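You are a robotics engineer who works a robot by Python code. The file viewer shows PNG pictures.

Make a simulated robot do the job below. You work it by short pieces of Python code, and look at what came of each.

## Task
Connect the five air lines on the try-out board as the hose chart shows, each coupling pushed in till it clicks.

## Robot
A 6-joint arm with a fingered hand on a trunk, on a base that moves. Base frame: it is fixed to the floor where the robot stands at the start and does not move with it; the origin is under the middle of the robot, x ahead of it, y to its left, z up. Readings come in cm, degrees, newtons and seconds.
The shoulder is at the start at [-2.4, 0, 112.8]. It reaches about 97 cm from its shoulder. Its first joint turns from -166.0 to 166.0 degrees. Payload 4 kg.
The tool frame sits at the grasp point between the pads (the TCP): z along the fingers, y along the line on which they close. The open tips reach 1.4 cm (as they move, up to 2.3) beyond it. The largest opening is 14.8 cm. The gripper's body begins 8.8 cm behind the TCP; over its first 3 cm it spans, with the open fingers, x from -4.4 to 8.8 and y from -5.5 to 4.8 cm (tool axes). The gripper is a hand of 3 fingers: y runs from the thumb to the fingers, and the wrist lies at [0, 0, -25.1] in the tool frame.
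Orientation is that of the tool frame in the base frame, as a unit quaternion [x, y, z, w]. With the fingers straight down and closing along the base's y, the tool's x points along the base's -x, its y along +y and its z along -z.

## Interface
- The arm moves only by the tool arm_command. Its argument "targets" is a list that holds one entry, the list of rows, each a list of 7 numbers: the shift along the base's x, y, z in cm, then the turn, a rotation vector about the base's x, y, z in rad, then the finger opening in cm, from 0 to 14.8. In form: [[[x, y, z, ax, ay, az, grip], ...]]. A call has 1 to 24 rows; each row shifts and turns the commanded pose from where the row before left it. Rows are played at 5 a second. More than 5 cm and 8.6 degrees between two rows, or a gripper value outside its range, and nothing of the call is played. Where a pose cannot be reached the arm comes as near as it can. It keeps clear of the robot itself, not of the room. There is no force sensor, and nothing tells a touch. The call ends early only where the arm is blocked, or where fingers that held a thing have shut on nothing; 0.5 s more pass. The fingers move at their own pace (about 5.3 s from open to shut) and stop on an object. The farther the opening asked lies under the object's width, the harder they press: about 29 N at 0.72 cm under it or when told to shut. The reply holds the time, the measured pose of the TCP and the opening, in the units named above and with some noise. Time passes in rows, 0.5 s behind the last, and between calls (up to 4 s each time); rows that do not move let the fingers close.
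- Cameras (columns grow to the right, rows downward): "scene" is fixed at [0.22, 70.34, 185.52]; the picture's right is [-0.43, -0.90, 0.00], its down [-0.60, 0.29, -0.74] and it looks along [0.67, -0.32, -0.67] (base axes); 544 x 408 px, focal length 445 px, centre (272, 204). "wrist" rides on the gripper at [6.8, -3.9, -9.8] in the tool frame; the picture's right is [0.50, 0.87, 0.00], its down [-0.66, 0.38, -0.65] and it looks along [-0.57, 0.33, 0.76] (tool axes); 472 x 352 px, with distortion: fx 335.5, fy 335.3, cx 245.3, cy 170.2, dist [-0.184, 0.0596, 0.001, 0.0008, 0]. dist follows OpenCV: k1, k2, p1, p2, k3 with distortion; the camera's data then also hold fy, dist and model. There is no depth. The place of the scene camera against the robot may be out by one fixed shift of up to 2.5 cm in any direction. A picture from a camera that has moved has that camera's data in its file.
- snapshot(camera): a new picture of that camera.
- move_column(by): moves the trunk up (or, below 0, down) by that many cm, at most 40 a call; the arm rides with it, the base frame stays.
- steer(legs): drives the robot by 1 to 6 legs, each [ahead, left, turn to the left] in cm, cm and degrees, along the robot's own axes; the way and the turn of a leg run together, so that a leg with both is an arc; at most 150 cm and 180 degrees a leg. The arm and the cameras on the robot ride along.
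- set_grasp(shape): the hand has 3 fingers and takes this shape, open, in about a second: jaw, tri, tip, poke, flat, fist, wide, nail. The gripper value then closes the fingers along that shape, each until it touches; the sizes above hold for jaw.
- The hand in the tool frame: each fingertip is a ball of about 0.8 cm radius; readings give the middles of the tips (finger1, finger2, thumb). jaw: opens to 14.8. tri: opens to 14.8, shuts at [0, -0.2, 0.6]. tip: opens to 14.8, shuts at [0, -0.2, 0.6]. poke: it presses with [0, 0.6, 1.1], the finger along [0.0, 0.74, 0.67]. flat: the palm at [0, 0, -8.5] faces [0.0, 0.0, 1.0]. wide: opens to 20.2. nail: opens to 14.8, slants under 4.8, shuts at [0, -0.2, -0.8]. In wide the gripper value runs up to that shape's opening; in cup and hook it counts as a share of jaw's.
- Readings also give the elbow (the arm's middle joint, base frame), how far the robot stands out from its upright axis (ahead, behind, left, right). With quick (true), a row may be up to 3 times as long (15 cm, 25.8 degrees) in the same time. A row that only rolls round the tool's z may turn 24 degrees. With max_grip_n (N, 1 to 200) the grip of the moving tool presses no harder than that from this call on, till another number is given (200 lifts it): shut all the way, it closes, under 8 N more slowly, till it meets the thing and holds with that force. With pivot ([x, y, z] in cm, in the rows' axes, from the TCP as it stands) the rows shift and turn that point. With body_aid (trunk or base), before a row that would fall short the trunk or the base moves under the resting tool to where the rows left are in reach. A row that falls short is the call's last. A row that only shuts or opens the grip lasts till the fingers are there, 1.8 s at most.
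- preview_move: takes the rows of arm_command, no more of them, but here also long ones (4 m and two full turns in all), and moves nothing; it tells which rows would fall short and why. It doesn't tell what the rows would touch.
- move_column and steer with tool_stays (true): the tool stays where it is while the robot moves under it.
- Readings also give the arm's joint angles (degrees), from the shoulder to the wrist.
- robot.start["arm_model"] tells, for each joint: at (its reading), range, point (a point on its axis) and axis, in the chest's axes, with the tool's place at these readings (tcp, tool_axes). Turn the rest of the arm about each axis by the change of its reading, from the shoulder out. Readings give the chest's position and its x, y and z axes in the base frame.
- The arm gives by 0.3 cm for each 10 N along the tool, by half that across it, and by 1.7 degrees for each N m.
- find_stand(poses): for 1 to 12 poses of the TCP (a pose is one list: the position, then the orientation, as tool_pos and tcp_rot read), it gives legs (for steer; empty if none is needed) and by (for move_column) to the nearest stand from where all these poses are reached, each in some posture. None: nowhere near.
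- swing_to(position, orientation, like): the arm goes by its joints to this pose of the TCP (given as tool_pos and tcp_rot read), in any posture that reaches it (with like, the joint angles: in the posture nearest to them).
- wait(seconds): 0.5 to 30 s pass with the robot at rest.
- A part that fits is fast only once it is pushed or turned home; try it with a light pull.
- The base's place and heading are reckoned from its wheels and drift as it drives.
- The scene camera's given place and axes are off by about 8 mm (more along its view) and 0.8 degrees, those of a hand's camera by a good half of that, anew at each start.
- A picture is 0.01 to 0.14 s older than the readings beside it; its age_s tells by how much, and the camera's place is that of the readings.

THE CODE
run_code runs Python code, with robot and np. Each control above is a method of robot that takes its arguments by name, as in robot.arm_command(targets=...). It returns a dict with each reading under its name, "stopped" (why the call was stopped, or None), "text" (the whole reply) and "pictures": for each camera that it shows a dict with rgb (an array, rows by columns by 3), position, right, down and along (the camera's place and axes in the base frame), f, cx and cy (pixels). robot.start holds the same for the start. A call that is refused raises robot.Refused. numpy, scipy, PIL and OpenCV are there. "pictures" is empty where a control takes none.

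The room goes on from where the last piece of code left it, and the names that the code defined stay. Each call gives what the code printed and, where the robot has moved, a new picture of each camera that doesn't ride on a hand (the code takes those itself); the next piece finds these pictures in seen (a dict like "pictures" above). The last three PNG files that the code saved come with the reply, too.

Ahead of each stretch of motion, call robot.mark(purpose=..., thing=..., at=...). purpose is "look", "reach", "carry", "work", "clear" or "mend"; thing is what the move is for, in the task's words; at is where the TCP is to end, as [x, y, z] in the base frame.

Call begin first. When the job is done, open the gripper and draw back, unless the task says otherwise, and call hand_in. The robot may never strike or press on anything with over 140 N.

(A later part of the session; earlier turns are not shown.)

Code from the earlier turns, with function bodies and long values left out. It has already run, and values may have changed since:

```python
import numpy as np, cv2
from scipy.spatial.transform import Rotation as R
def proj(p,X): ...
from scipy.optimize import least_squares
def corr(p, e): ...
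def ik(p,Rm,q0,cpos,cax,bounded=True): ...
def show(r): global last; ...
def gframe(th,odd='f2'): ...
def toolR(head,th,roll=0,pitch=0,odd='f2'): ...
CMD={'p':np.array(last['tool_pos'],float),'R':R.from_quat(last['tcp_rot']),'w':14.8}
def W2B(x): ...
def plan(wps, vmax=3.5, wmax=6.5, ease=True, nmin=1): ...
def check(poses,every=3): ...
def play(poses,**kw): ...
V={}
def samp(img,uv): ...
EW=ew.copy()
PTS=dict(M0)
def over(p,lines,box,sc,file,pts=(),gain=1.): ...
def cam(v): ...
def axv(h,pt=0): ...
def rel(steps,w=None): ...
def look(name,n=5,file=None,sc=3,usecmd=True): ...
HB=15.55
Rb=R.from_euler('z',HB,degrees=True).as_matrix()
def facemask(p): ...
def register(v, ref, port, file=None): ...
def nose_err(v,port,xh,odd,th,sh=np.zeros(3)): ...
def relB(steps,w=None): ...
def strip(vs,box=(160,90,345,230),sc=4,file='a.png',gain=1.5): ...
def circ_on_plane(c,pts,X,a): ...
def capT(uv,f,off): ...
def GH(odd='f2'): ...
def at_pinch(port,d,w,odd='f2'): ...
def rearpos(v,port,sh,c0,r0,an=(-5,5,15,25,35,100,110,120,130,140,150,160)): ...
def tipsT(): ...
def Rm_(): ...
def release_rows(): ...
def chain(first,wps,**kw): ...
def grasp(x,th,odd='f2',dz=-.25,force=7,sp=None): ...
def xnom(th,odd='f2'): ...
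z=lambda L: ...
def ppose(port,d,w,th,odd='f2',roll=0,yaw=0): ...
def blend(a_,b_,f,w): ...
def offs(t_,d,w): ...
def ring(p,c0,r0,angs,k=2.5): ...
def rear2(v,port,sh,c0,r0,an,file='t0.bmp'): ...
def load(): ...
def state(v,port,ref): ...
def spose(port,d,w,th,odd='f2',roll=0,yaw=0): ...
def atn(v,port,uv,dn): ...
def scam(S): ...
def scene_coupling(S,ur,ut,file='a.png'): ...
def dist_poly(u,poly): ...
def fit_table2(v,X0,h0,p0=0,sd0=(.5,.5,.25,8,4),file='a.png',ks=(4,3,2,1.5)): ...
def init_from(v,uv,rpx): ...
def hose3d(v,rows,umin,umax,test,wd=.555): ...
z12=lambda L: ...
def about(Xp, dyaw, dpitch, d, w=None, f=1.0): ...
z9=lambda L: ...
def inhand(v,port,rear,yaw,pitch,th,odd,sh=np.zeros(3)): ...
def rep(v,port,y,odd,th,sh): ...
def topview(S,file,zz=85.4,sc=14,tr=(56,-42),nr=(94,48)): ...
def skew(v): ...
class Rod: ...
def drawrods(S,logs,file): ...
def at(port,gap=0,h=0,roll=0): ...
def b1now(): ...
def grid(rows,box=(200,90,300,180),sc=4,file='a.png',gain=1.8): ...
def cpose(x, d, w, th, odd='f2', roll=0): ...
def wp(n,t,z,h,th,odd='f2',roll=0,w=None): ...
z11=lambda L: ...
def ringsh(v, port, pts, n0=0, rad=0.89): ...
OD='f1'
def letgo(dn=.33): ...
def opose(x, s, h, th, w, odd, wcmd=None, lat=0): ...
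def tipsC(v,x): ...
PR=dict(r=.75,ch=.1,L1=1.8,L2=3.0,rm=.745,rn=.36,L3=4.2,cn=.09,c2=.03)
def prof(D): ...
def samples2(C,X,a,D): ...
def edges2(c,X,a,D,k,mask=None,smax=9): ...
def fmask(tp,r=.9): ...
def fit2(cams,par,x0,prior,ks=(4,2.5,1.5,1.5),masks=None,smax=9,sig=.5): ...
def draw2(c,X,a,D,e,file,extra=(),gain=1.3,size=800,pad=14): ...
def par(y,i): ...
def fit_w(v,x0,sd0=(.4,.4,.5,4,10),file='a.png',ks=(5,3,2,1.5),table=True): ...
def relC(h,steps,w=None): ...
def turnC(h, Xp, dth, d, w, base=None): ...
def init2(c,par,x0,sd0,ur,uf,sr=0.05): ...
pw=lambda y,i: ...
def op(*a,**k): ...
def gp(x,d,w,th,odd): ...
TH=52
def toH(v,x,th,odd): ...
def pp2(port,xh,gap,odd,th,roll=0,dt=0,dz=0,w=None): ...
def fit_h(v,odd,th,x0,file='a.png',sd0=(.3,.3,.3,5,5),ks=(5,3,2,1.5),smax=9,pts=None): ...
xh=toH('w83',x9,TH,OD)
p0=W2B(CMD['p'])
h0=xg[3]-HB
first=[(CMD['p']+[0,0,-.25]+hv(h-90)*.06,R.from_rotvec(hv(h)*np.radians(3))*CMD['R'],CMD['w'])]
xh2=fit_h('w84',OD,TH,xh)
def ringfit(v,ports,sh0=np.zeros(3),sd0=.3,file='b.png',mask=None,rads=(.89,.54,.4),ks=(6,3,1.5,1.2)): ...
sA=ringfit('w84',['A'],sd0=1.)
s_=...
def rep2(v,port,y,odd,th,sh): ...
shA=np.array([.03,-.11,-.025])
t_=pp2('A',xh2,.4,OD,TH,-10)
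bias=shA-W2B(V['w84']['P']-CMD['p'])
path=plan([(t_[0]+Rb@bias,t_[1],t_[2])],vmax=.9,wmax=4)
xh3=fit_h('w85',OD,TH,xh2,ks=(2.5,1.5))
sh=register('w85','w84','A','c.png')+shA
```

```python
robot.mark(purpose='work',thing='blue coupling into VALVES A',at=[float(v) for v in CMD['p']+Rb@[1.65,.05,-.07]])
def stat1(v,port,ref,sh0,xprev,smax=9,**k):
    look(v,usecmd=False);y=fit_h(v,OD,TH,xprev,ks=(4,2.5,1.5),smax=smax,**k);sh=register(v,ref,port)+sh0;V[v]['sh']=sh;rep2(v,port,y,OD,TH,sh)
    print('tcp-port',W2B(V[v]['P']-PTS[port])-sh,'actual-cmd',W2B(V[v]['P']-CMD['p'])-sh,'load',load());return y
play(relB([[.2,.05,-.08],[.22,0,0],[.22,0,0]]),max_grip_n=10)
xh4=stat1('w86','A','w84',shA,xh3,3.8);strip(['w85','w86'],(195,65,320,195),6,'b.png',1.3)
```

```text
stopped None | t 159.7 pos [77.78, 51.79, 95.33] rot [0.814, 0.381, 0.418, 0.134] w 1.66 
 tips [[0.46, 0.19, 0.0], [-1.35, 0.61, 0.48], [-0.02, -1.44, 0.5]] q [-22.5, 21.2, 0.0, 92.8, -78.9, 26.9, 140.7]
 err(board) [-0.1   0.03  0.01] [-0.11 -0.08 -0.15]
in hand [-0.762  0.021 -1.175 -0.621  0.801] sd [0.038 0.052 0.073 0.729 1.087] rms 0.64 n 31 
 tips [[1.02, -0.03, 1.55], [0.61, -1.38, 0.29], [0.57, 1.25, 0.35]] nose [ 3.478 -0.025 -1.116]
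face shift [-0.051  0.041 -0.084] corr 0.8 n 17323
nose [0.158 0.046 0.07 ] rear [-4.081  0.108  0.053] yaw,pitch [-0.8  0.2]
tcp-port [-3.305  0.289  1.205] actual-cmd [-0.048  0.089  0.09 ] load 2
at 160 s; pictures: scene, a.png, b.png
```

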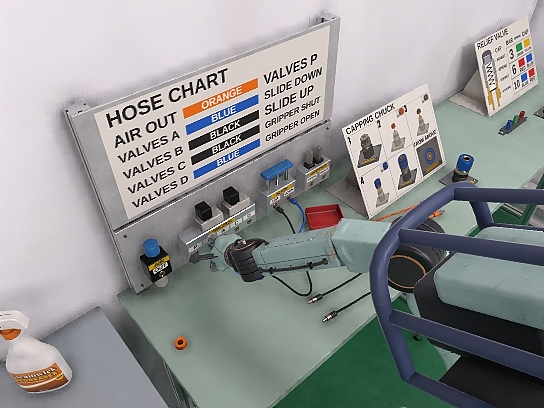

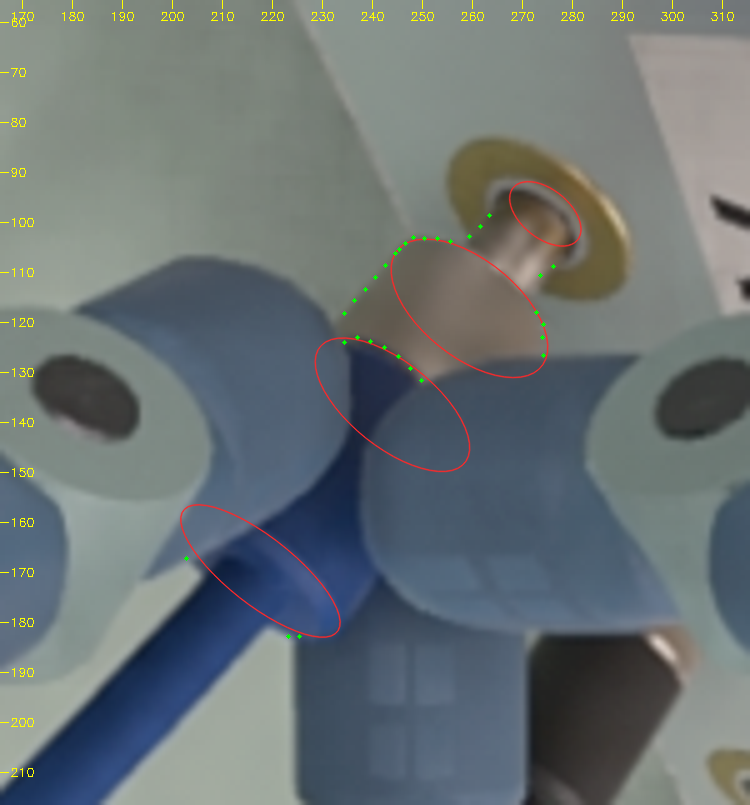

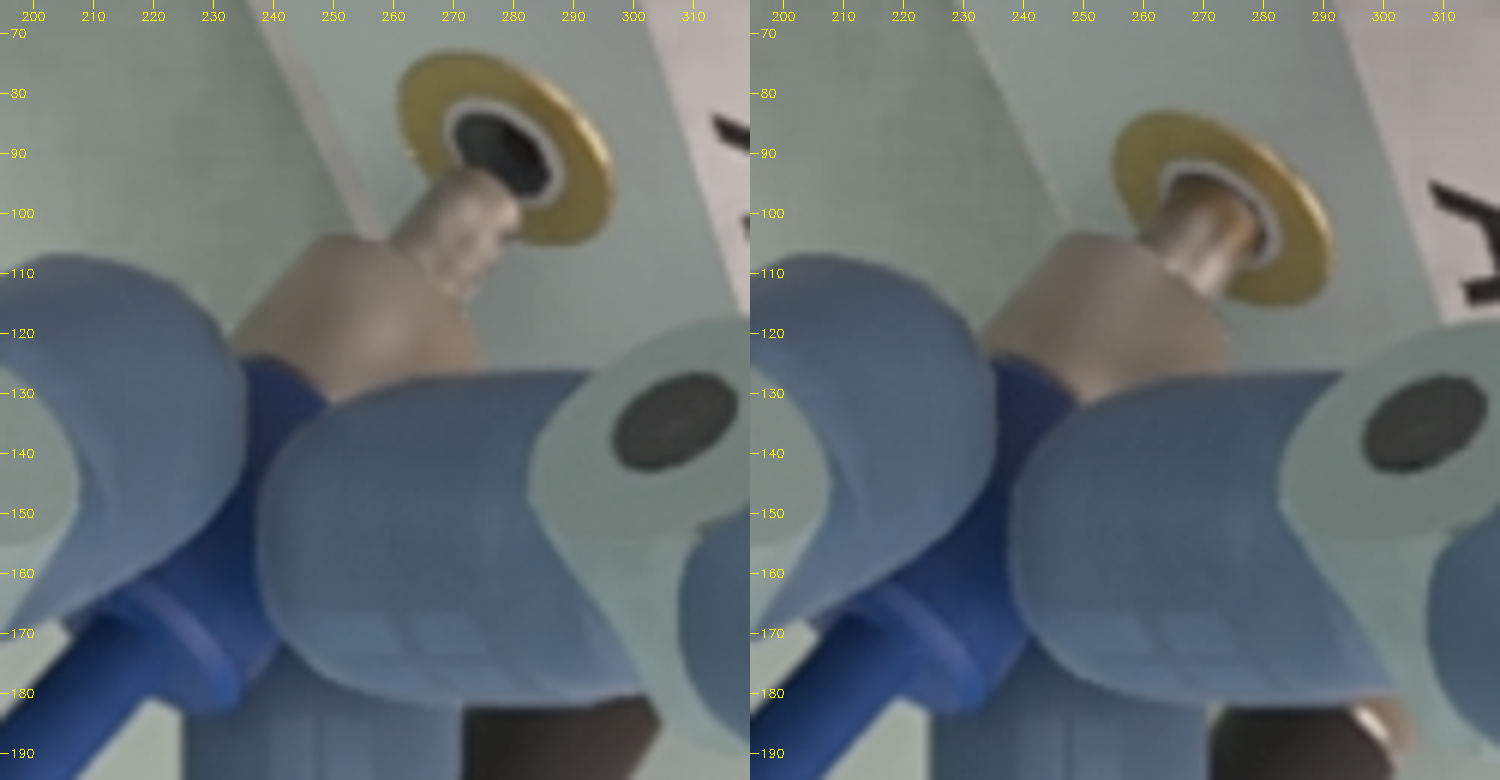

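```python
play(relB([[.22,-.04,-.05],[.22,0,-.03],[.2,0,0]]),max_grip_n=10)
xh5=stat1('w87','A','w84',shA,xh4,3.4);strip(['w86','w87'],(195,65,320,195),6,'b.png',1.3)
```

```text
stopped None | t 160.9 pos [78.25, 51.8, 95.36] rot [0.814, 0.382, 0.417, 0.133] w 1.7 
 tips [[0.35, 0.16, -0.04], [-1.37, 0.66, 0.48], [-0.02, -1.44, 0.5]] q [-22.3, 21.9, 0.0, 91.6, -77.7, 26.8, 139.3]
 err(board) [-0.28 -0.05  0.12] [-0.06  0.06 -0.02]
in hand [-0.828  0.056 -1.211 -0.796  2.852] sd [0.045 0.067 0.079 1.006 1.268] rms 0.44 n 21 
 tips [[0.99, -0.15, 1.51], [0.68, -1.32, 0.2], [0.71, 1.17, 0.33]] nose [ 3.406 -0.003 -1.   ]
face shift [-0.119  0.014 -0.009] corr 0.69 n 15237
nose [0.578 0.086 0.151] rear [-3.659  0.128 -0.01 ] yaw,pitch [-0.6  2.2]
tcp-port [-2.814  0.282  1.181] actual-cmd [-0.196  0.122  0.146] load 5
at 161 s; pictures: scene, a.png, b.png
```

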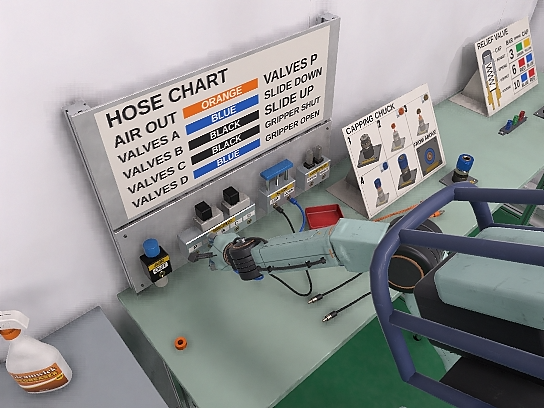

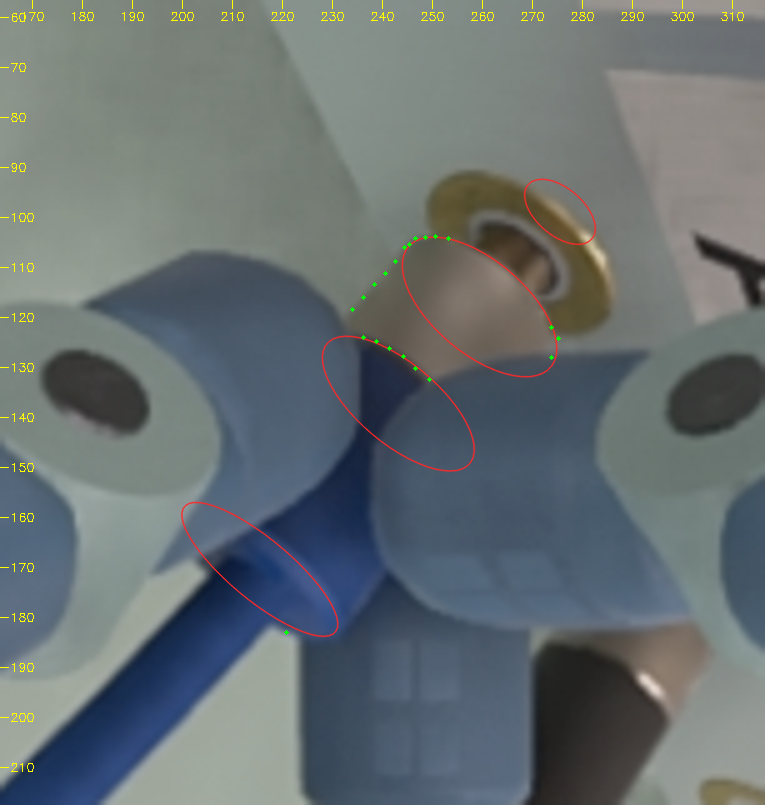

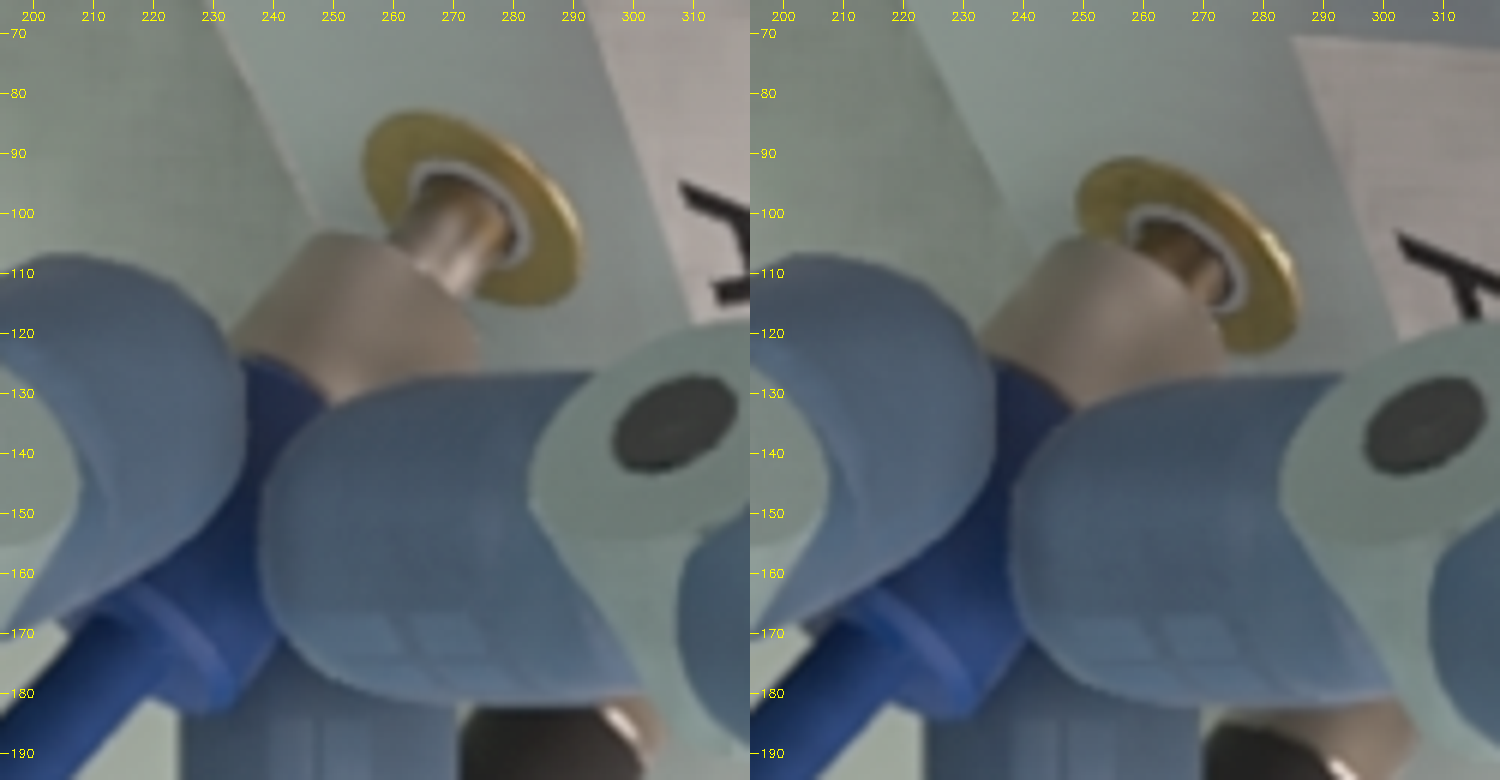

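```python
play(relB([[.2,-.03,0],[.15,0,0]]),max_grip_n=10)
xh6=stat1('w88','A','w84',shA,xh4,3.2);strip(['w87','w88'],(195,65,320,195),6,'b.png',1.3)
cpos=np.array(last['chest position']);cax=np.array(last['chest axes'])
for th in(58,62):
    for roll in(-10,-16,-22):
        P,Q,_=ppose('A',[-2.8,0,-.2],1,th,'f1',roll);qq,e=ik(P,Q.as_matrix(),np.array([-22,21,92,-90,27,150.]),cpos,cax);print(th,roll,qq.round(0),round(e,2))
```

```text
stopped None | t 161.6 pos [78.44, 51.79, 95.33] rot [0.814, 0.382, 0.417, 0.133] w 1.7 
 tips [[0.32, 0.24, -0.09], [-1.37, 0.66, 0.48], [-0.02, -1.44, 0.5]] q [-22.1, 22.2, 0.0, 91.2, -77.3, 26.7, 138.8]
 err(board) [-0.45 -0.08  0.09] [-0.06  0.06 -0.02]
in hand [-0.911  0.089 -1.206 -0.581  3.787] sd [0.037 0.07  0.063 1.108 1.358] rms 0.49 n 20 
 tips [[1.06, -0.14, 1.49], [0.72, -1.31, 0.19], [0.74, 1.08, 0.3]] nose [ 3.319  0.046 -0.926]
face shift [-0.077 -0.027 -0.014] corr 0.67 n 14861
nose [0.631 0.112 0.194] rear [-3.603  0.13  -0.032] yaw,pitch [-0.2  3.1]
tcp-port [-2.675  0.248  1.159] actual-cmd [-0.407  0.118  0.124] load 9
58 -10 [ -22.   22.   97. -103.   27.  165.] 0.0
58 -16 [ -24.   23.   96. -101.   31.  158.] 0.0
58 -22 [ -25.   24.   95. -100.   36.  152.] 0.0
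62 -10 [ -22.   22.   98. -111.   29.  172.] 0.55
62 -16 [ -24.   23.   99. -113.   33.  169.] 0.0
62 -22 [ -25.   24.   98. -110.   37.  163.] 0.0
at 162 s; pictures: scene, a.png, b.png
```

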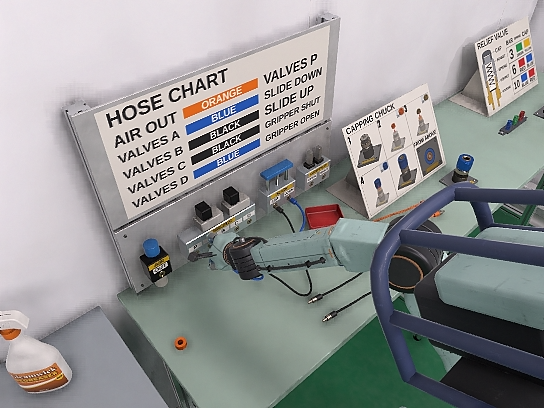

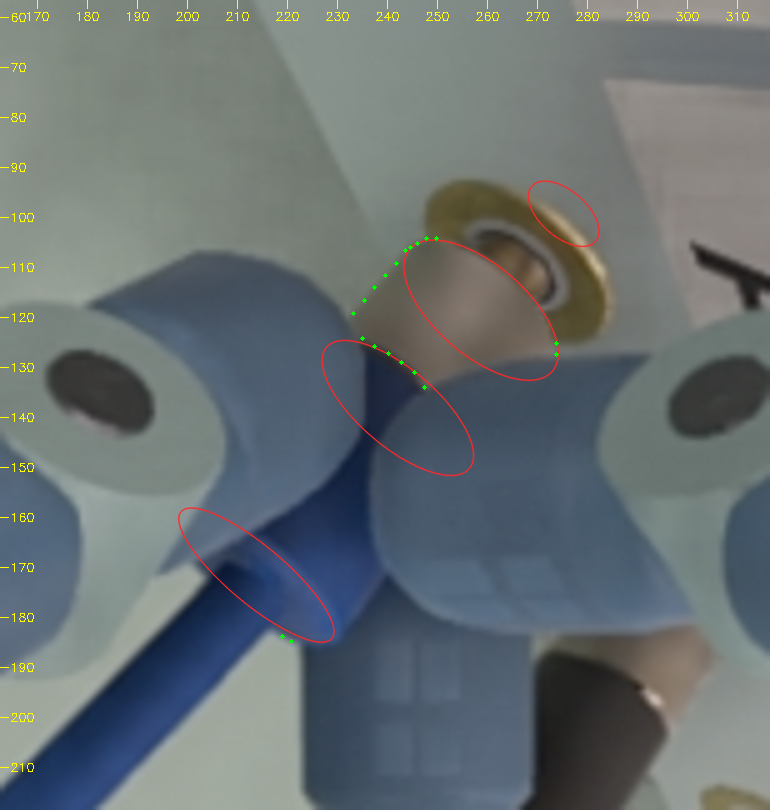

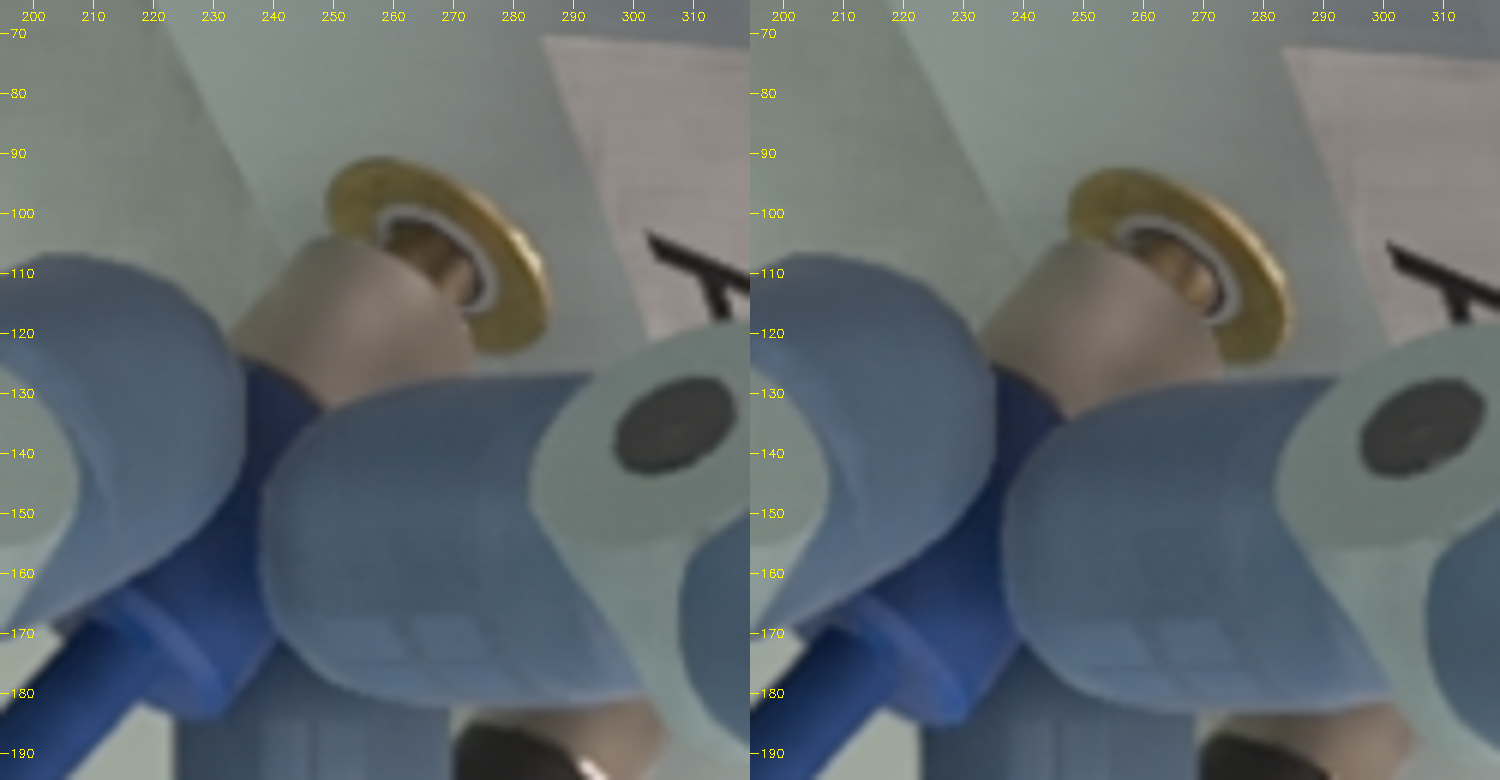

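```python
def cage(port,rear,w,odd,roll,th=62,bias=(0,0,0),up=.62,fw=.6):
    Rm=toolR(HB,th,roll,0,odd);return (PTS[port]+Rb@(np.array(rear,float)+bias)+Rm@gframe(th,odd)@[fw,0,up],R.from_matrix(Rm),w)
bA=np.array([.03,-.08,-.06])
u0=relB([[-.38,0,.08]],w=1.9)[0];tg=cage('A',[-3.6,0,-.15],2.8,OD,-18,bias=bA)
path=[u0,offs(u0,[0,0,-.05],2.5),blend(u0,tg,.2,2.8),blend(u0,tg,.6,2.8),tg];check(path,1);play(path,max_grip_n=10)
TH=62
def predH(v,port,rear,sh): return inhand(v,port,rear,-np.degrees(rear[1]/3.9),-np.degrees(rear[2]/3.9),TH,OD,sh)
def fit_p(v,port,sh,r0,file='a.png',ks=(5,3,2,1.5),pts=None):
    # the coupling with its nose in the port: rear place against the port, and a small offset at the mouth
    c=corr(V[v],EW);tp=V[v].setdefault('tips',tipsT())
    def par(y,i):
        a=np.r_[.2,y[3:]]-y[:3];return PTS[port]+Rb@(sh+y[:3]),Rb@a/np.linalg.norm(a),PR
    y0=np.r_[r0,0,0];sd0=(.3,.3,.3,.03,.03);y1=init2(c,par,y0,sd0,*pts) if pts else y0
    y,sd,ee,rms=fit2([c],par,y1,lambda y:(y-y0)/sd0,ks,[fmask(tp)],3.1);X,a,_=par(y,0);p=V[v];ab=W2B(a)
    A=R.from_euler('ZY',[np.arctan2(a[1],a[0]),-np.arcsin(a[2])]).as_matrix()
    print('rear',y[:3],'depth',round(y[0]+PR['L3'],2),'mouth',y[3:],'sd',sd[:3],'n',ee[0][0].sum(),'\n tips',((p['P']+p['Q'].apply(tp)-X)@A).round(2).tolist());draw2(c,X,a,PR,ee[0],file,pad=35,size=900);return y[:3]
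def stat2(v,port,ref,sh0,r0,**k):
    look(v,usecmd=False);sh=register(v,ref,port)+sh0;V[v]['sh']=sh;y=fit_p(v,port,sh,r0,**k)
    print('tcp-port',W2B(V[v]['P']-PTS[port])-sh,'actual-cmd',W2B(V[v]['P']-CMD['p'])-sh,'load',load());return y
r_=stat2('w89','A','w84',shA,[-3.6,0,-.15])
```

```text
0 tcp [89.5 28.9 95.3] cam [ 84.4  37.2 103.2] wr [ 69.9  31.7 110.8] q [-22.  22.  91. -77.  27. 138.] e 0.0 dq 0
1 tcp [89.5 28.9 95.3] cam [ 84.4  37.2 103.2] wr [ 69.9  31.7 110.7] q [-22.  22.  91. -77.  27. 139.] e 0.0 dq 0
2 tcp [89.5 28.9 95.2] cam [ 83.9  37.4 102.6] wr [ 69.3  31.9 109.8] q [-22.  22.  93. -85.  27. 146.] e 0.0 dq 8
3 tcp [89.3 28.9 94.9] cam [ 83.1  37.7 101.4] wr [ 68.1  32.3 107.9] q [ -23.   23.   96. -101.   30.  158.] e 0.0 dq 15
4 tcp [89.2 28.9 94.6] cam [ 82.4  37.9 100.2] wr [ 67.   32.6 105.8] q [ -24.   23.   99. -113.   34.  168.] e 0.0 dq 12
stopped None | t 163.5 pos [78.04, 51.73, 94.66] rot [0.749, 0.404, 0.489, 0.194] w 2.67 
 tips [[1.78, 1.07, 0.59], [-1.89, 1.14, 0.6], [-0.03, -2.15, 0.56]] q [-23.7, 22.9, 0.0, 99.6, -113.6, 33.9, 168.7]
 err(board) [-0.15 -0.01  0.07] [0.2  0.   0.38]
face shift [-0.099  0.01   0.004] corr 0.73 n 16153
rear [-3.478 -0.119 -0.264] depth 0.76 mouth [0.022 0.047] sd [0.035 0.051 0.038] n 70 
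 tips [[2.11, 0.62, 2.15], [0.3, -1.9, 0.09], [0.3, 1.74, -1.0]]
tcp-port [-3.046  0.237  0.445] actual-cmd [-0.076  0.125  0.065] load 0
at 163 s; pictures: scene, a.png
```

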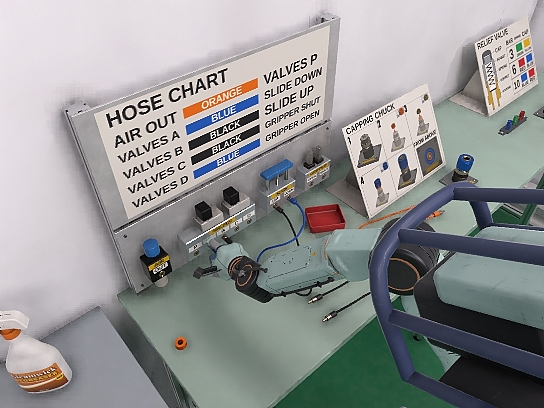

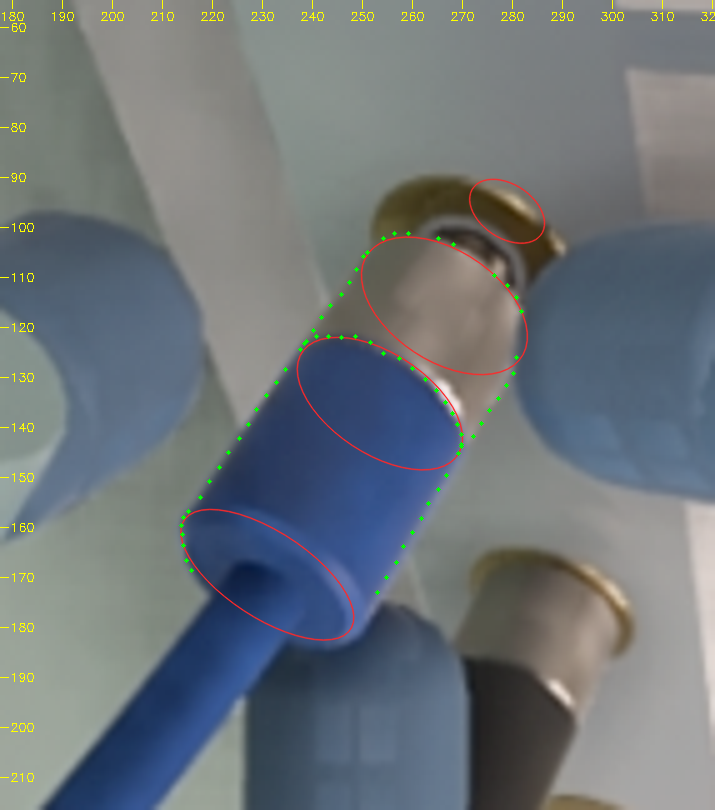

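```python
play([relB([d_],w_)[0] for d_,w_ in[([.15,-.08,-.12],2.2),([.25,-.1,-.18],1.2),([.25,-.1,-.2],1.2),([.25,-.1,-.2],1.2),([.3,-.1,-.15],1.2),([.45,-.05,.05],1.2),([.55,-.03,.1],1.2)]],max_grip_n=12)
r_=stat2('w90','A','w84',shA,[-3.48,0,0])
```

```text
stopped None | t 165.3 pos [78.5, 51.74, 94.66] rot [0.75, 0.405, 0.487, 0.194] w 1.71 
 tips [[1.09, 0.5, 0.32], [-1.22, 0.64, 0.35], [-0.02, -1.29, 0.47]] q [-23.4, 23.4, 0.0, 98.5, -112.7, 33.4, 167.7]
 err(board) [-0.25 -0.1  -0.03] [0.15 0.28 0.38]
face shift [-0.094  0.006 -0.051] corr 0.72 n 14687
rear [-3.404 -0.222  0.047] depth 0.84 mouth [-0.022  0.058] sd [0.05  0.084 0.063] n 27 
 tips [[1.74, 0.55, 1.35], [0.66, -1.09, 0.16], [0.94, 1.03, -0.64]]
tcp-port [-2.587  0.15   0.495] actual-cmd [-0.167  0.068  0.015] load 2
at 165 s; pictures: scene, a.png
```

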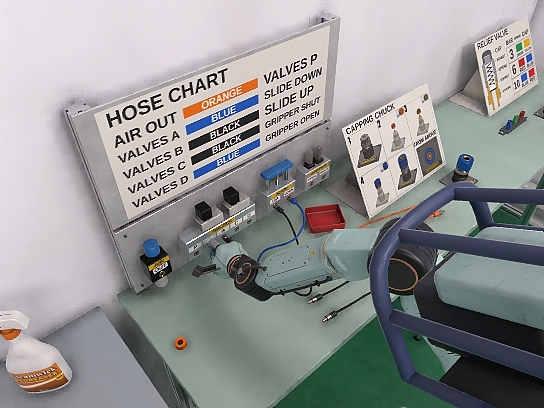

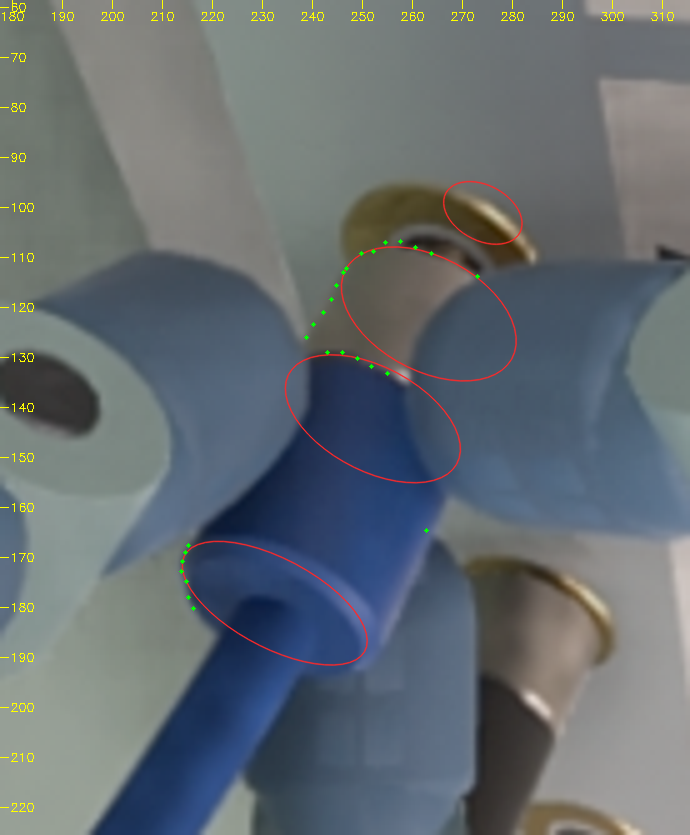

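```python
play(relB([[.05,.08,0],[.1,.06,0],[.3,0,-.03],[.3,0,-.05],[.25,0,-.05],[.15,0,-.02]],w=.8),max_grip_n=21)
r_=stat2('w91','A','w84',shA,[-3.05,-.05,0])
```

```text
stopped None | t 166.9 pos [78.8, 52.01, 94.81] rot [0.749, 0.404, 0.487, 0.194] w 1.87 
 tips [[0.86, 0.48, 0.13], [-1.25, 0.55, 0.3], [-0.02, -1.29, 0.47]] q [-23.3, 24.1, 0.0, 97.2, -111.9, 33.0, 166.5]
 err(board) [-1.04 -0.06  0.27] [0.16 0.19 0.34]
face shift [-0.143  0.019 -0.039] corr 0.71 n 14354
rear [-2.665 -0.384 -0.088] depth 1.57 mouth [ 0.027 -0.022] sd [0.071 0.164 0.12 ] n 12 
 tips [[1.19, 0.73, 1.58], [0.07, -0.76, 0.3], [0.66, 1.38, -0.3]]
tcp-port [-2.219  0.296  0.656] actual-cmd [-0.949  0.075  0.326] load 25
at 167 s; pictures: scene, a.png
```

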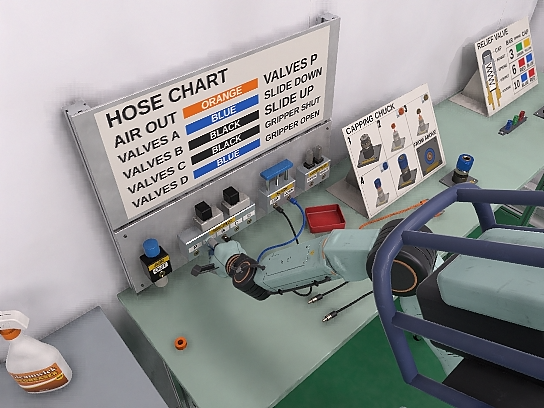

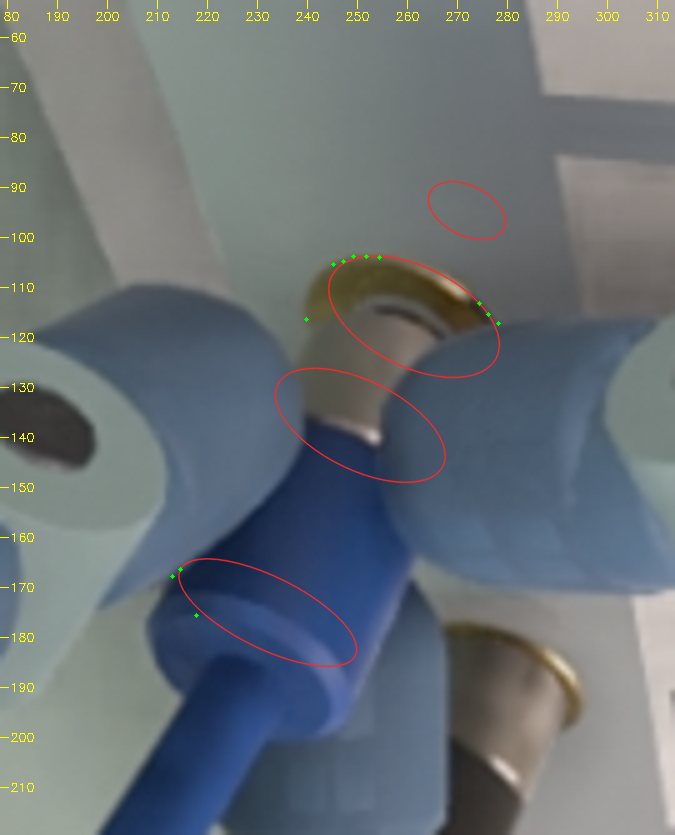

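```python
r_=fit_p('w91','A',V['w91']['sh'],[-3.45,-.1,0],pts=((227.5,186),(256,128)),ks=(3,2,1.5))
strip(['w89','w90','w91'],(195,80,305,210),6,'b.png',1.5)
for v in('w89','w90','w91'):
    s_=ringfit(v,['A'],V[v]['sh'],.05,'t0.bmp',mask=fmask(V[v]['tips'])|(np.indices((352,472))[0]>proj(corr(V[v],EW),PTS['A']+Rb@V[v]['sh'])[0][1]-6),rads=(.89,),ks=(1.5,1.2));print(V[v]['sh'])
```

```text
rear [-3.331 -0.133  0.089] depth 0.91 mouth [-0.03   0.045] sd [0.038 0.067 0.051] n 23 
 tips [[1.7, 0.58, 1.45], [0.81, -1.02, 0.14], [1.17, 1.18, -0.45]]
ring shift [-0.06  -0.129 -0.037] sd [0.038 0.031 0.024] n 19
[-0.069 -0.1   -0.021]
ring shift [-0.072 -0.141 -0.106] sd [0.039 0.033 0.027] n 17
[-0.064 -0.104 -0.076]
ring shift [-0.113 -0.114 -0.061] sd [0.035 0.032 0.026] n 19
[-0.113 -0.091 -0.064]
at 167 s; pictures: scene, a.png, b.png
```

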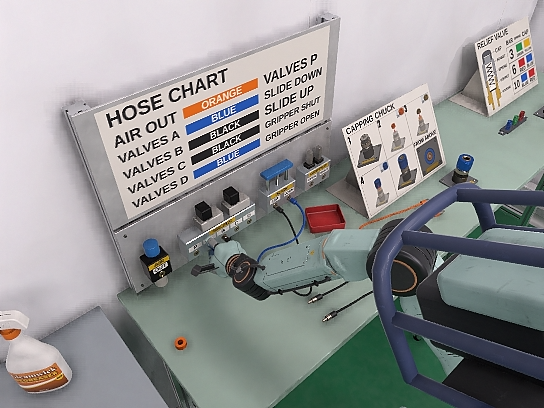

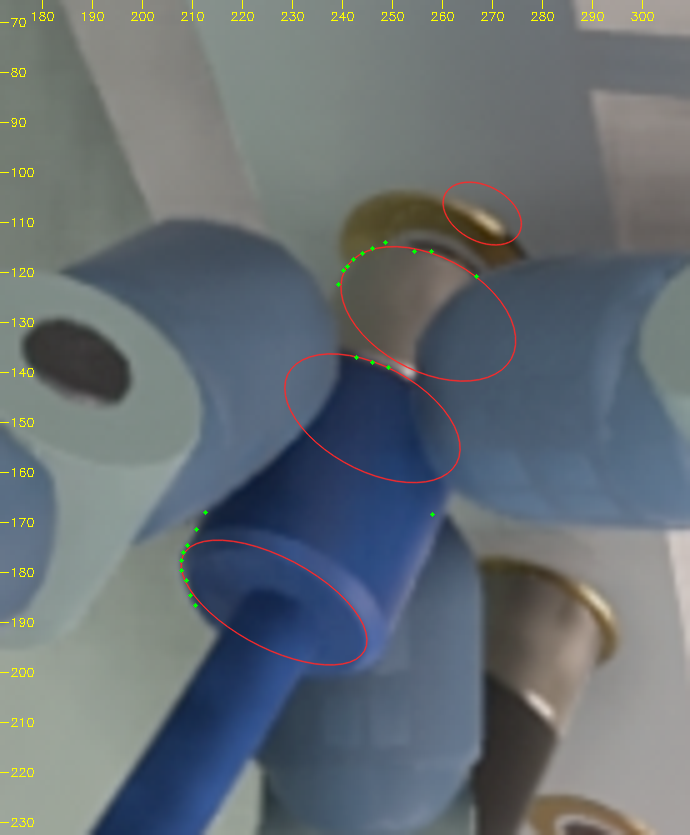

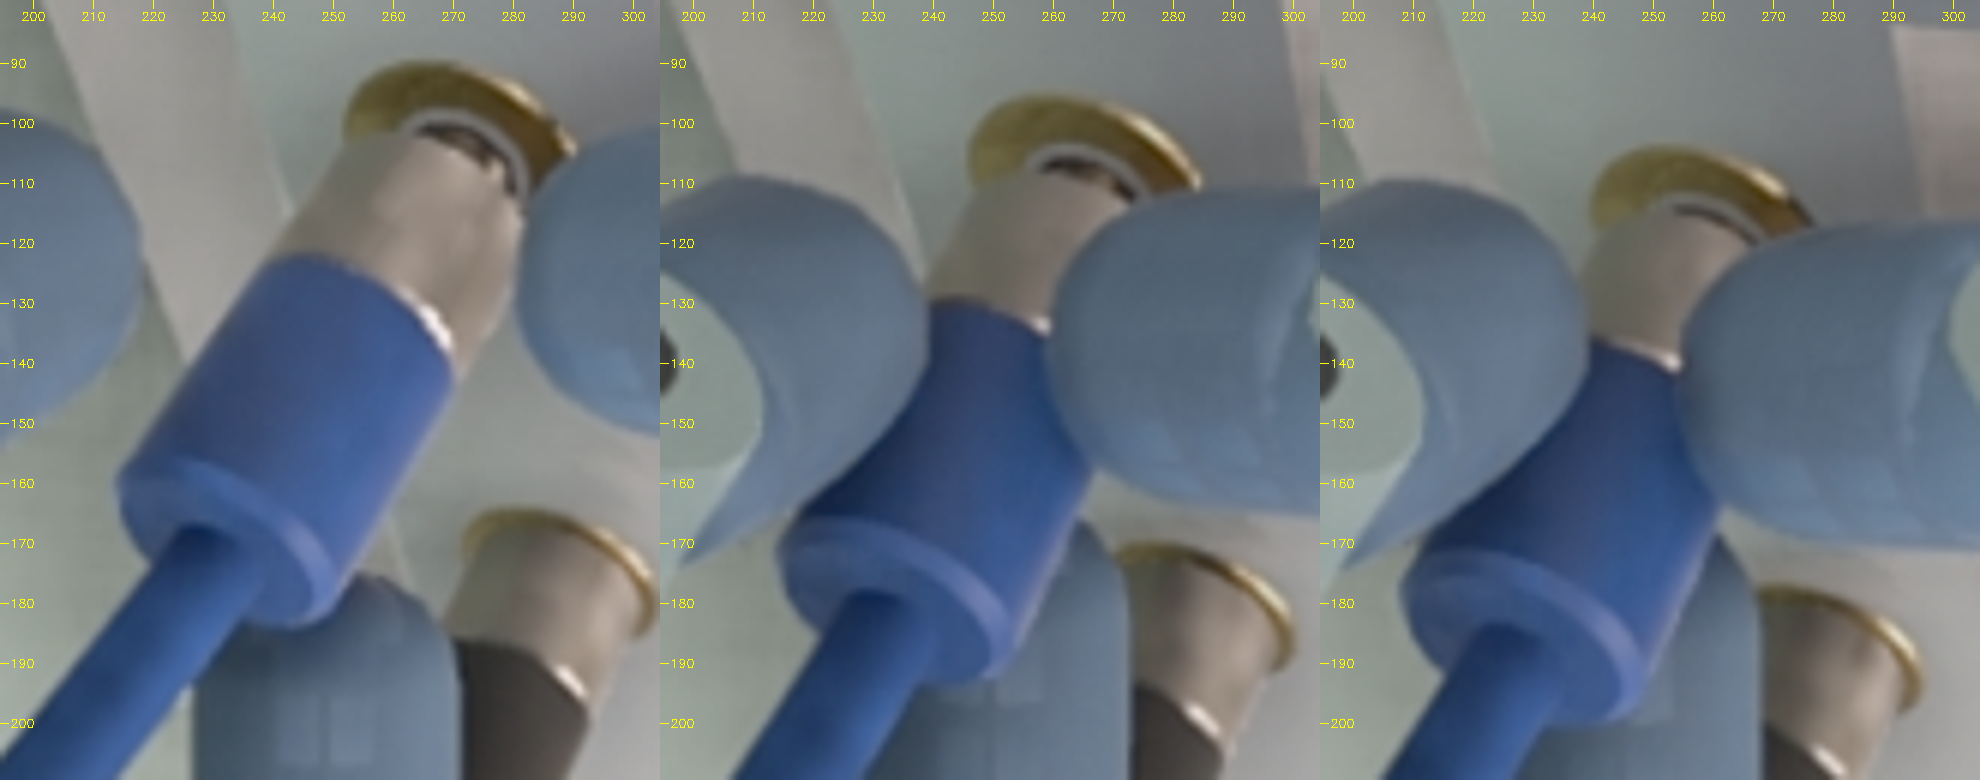

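```python
play(relB([[0,.1,-.08],[.05,.07,-.06]],w=.8),max_grip_n=24)
r_=stat2('w92','A','w84',shA,[-3.3,0,0],ks=(3,2,1.5));strip(['w91','w92'],(195,80,305,210),6,'b.png',1.5)
```

```text
stopped None | t 167.5 pos [78.87, 52.03, 94.72] rot [0.749, 0.403, 0.488, 0.195] w 1.9 
 tips [[0.96, 0.6, 0.16], [-1.25, 0.55, 0.3], [-0.05, -1.32, 0.47]] q [-23.4, 24.2, 0.0, 97.1, -112.0, 33.3, 166.7]
 err(board) [-1.02 -0.23  0.32] [0.13 0.04 0.22]
face shift [-0.072 -0.042 -0.064] corr 0.71 n 14301
rear [-3.345 -0.076  0.089] depth 0.89 mouth [-0.024  0.033] sd [0.037 0.063 0.048] n 23 
 tips [[1.7, 0.53, 1.49], [0.87, -0.98, 0.08], [1.08, 1.14, -0.41]]
tcp-port [-2.191  0.351  0.652] actual-cmd [-0.971 -0.041  0.462] load 28
at 168 s; pictures: scene, a.png, b.png
```

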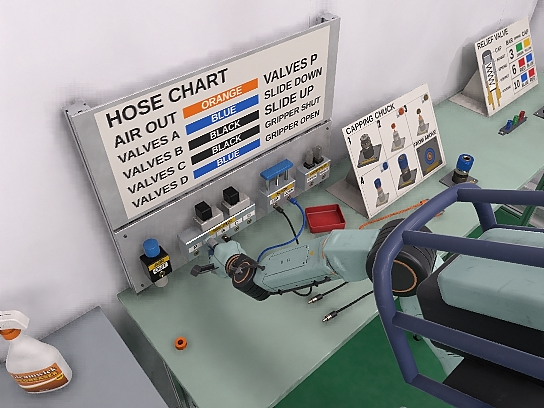

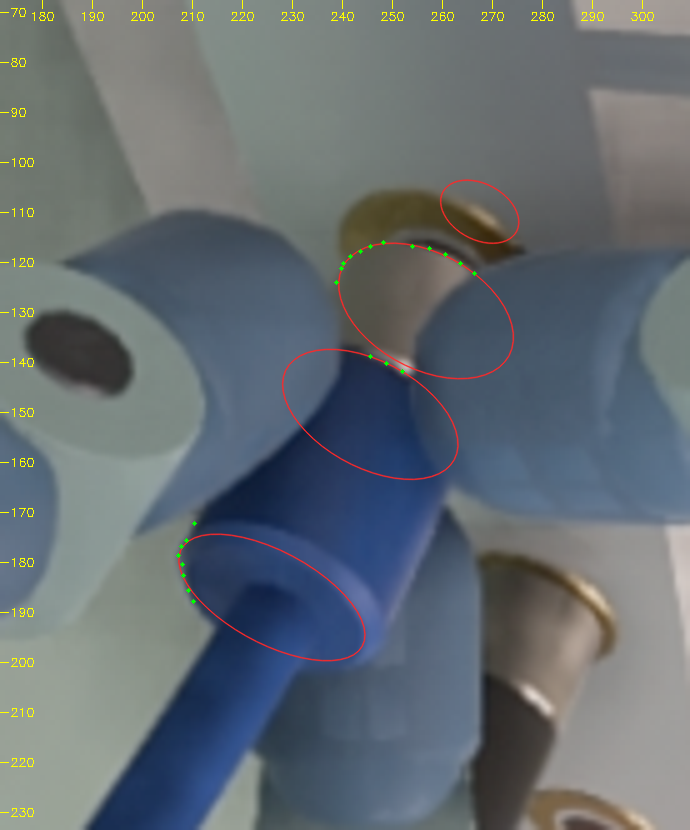

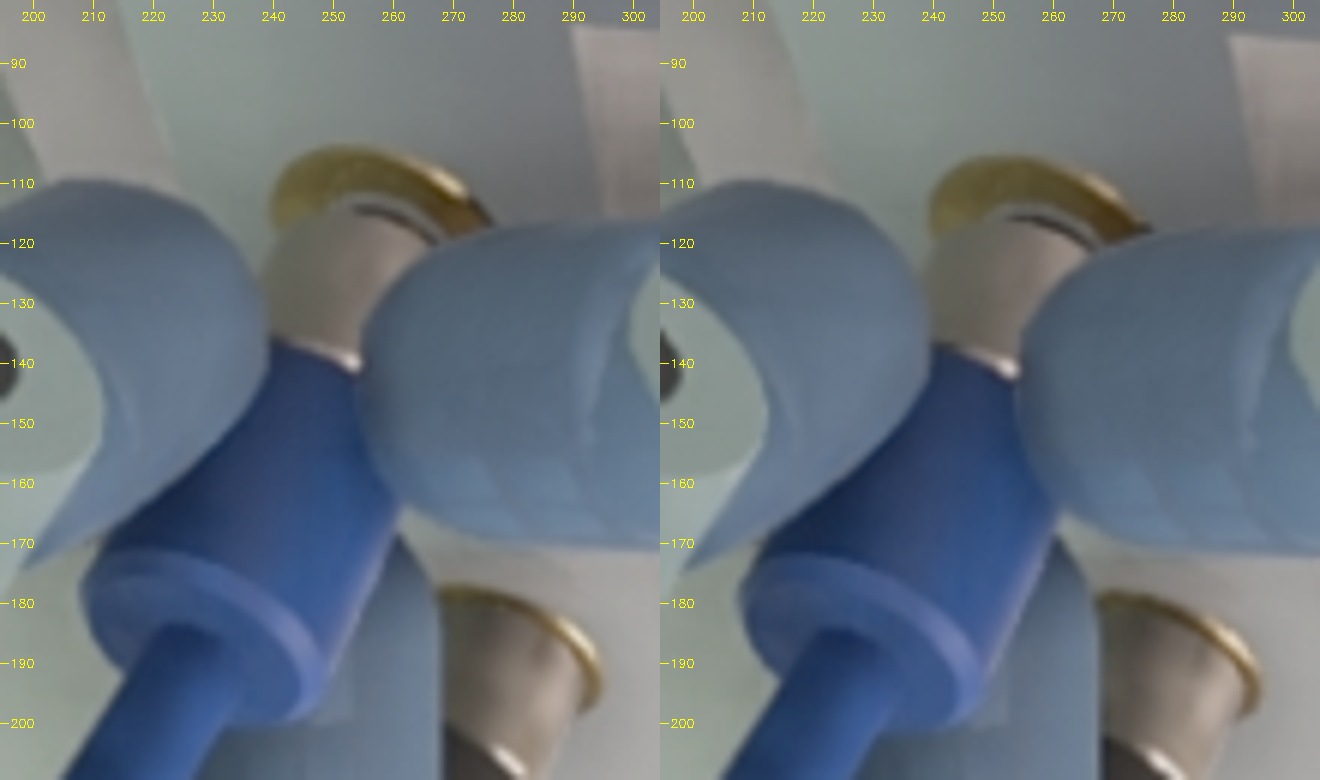

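```python
play(relB([[0,-.06,.16],[0,-.05,.16]],w=.8),max_grip_n=24)
r_=stat2('w93','A','w84',shA,[-3.3,0,0],ks=(3,2,1.5));strip(['w92','w93'],(195,80,305,210),6,'b.png',1.5)
```

```text
stopped None | t 168.1 pos [78.88, 52.02, 94.74] rot [0.749, 0.403, 0.487, 0.196] w 1.9 
 tips [[0.96, 0.6, 0.16], [-1.25, 0.55, 0.3], [-0.01, -1.29, 0.48]] q [-23.4, 24.1, 0.0, 97.1, -111.6, 33.1, 166.3]
 err(board) [-1.01 -0.13  0.02] [0.02 0.11 0.14]
face shift [-0.094 -0.03  -0.045] corr 0.7 n 14332
rear [-3.332 -0.092  0.094] depth 0.91 mouth [-0.026  0.037] sd [0.037 0.063 0.049] n 26 
 tips [[1.79, 0.5, 1.48], [0.95, -1.01, 0.06], [1.26, 1.09, -0.53]]
tcp-port [-2.163  0.326  0.659] actual-cmd [-0.943  0.045  0.149] load 23
at 168 s; pictures: scene, a.png, b.png
```

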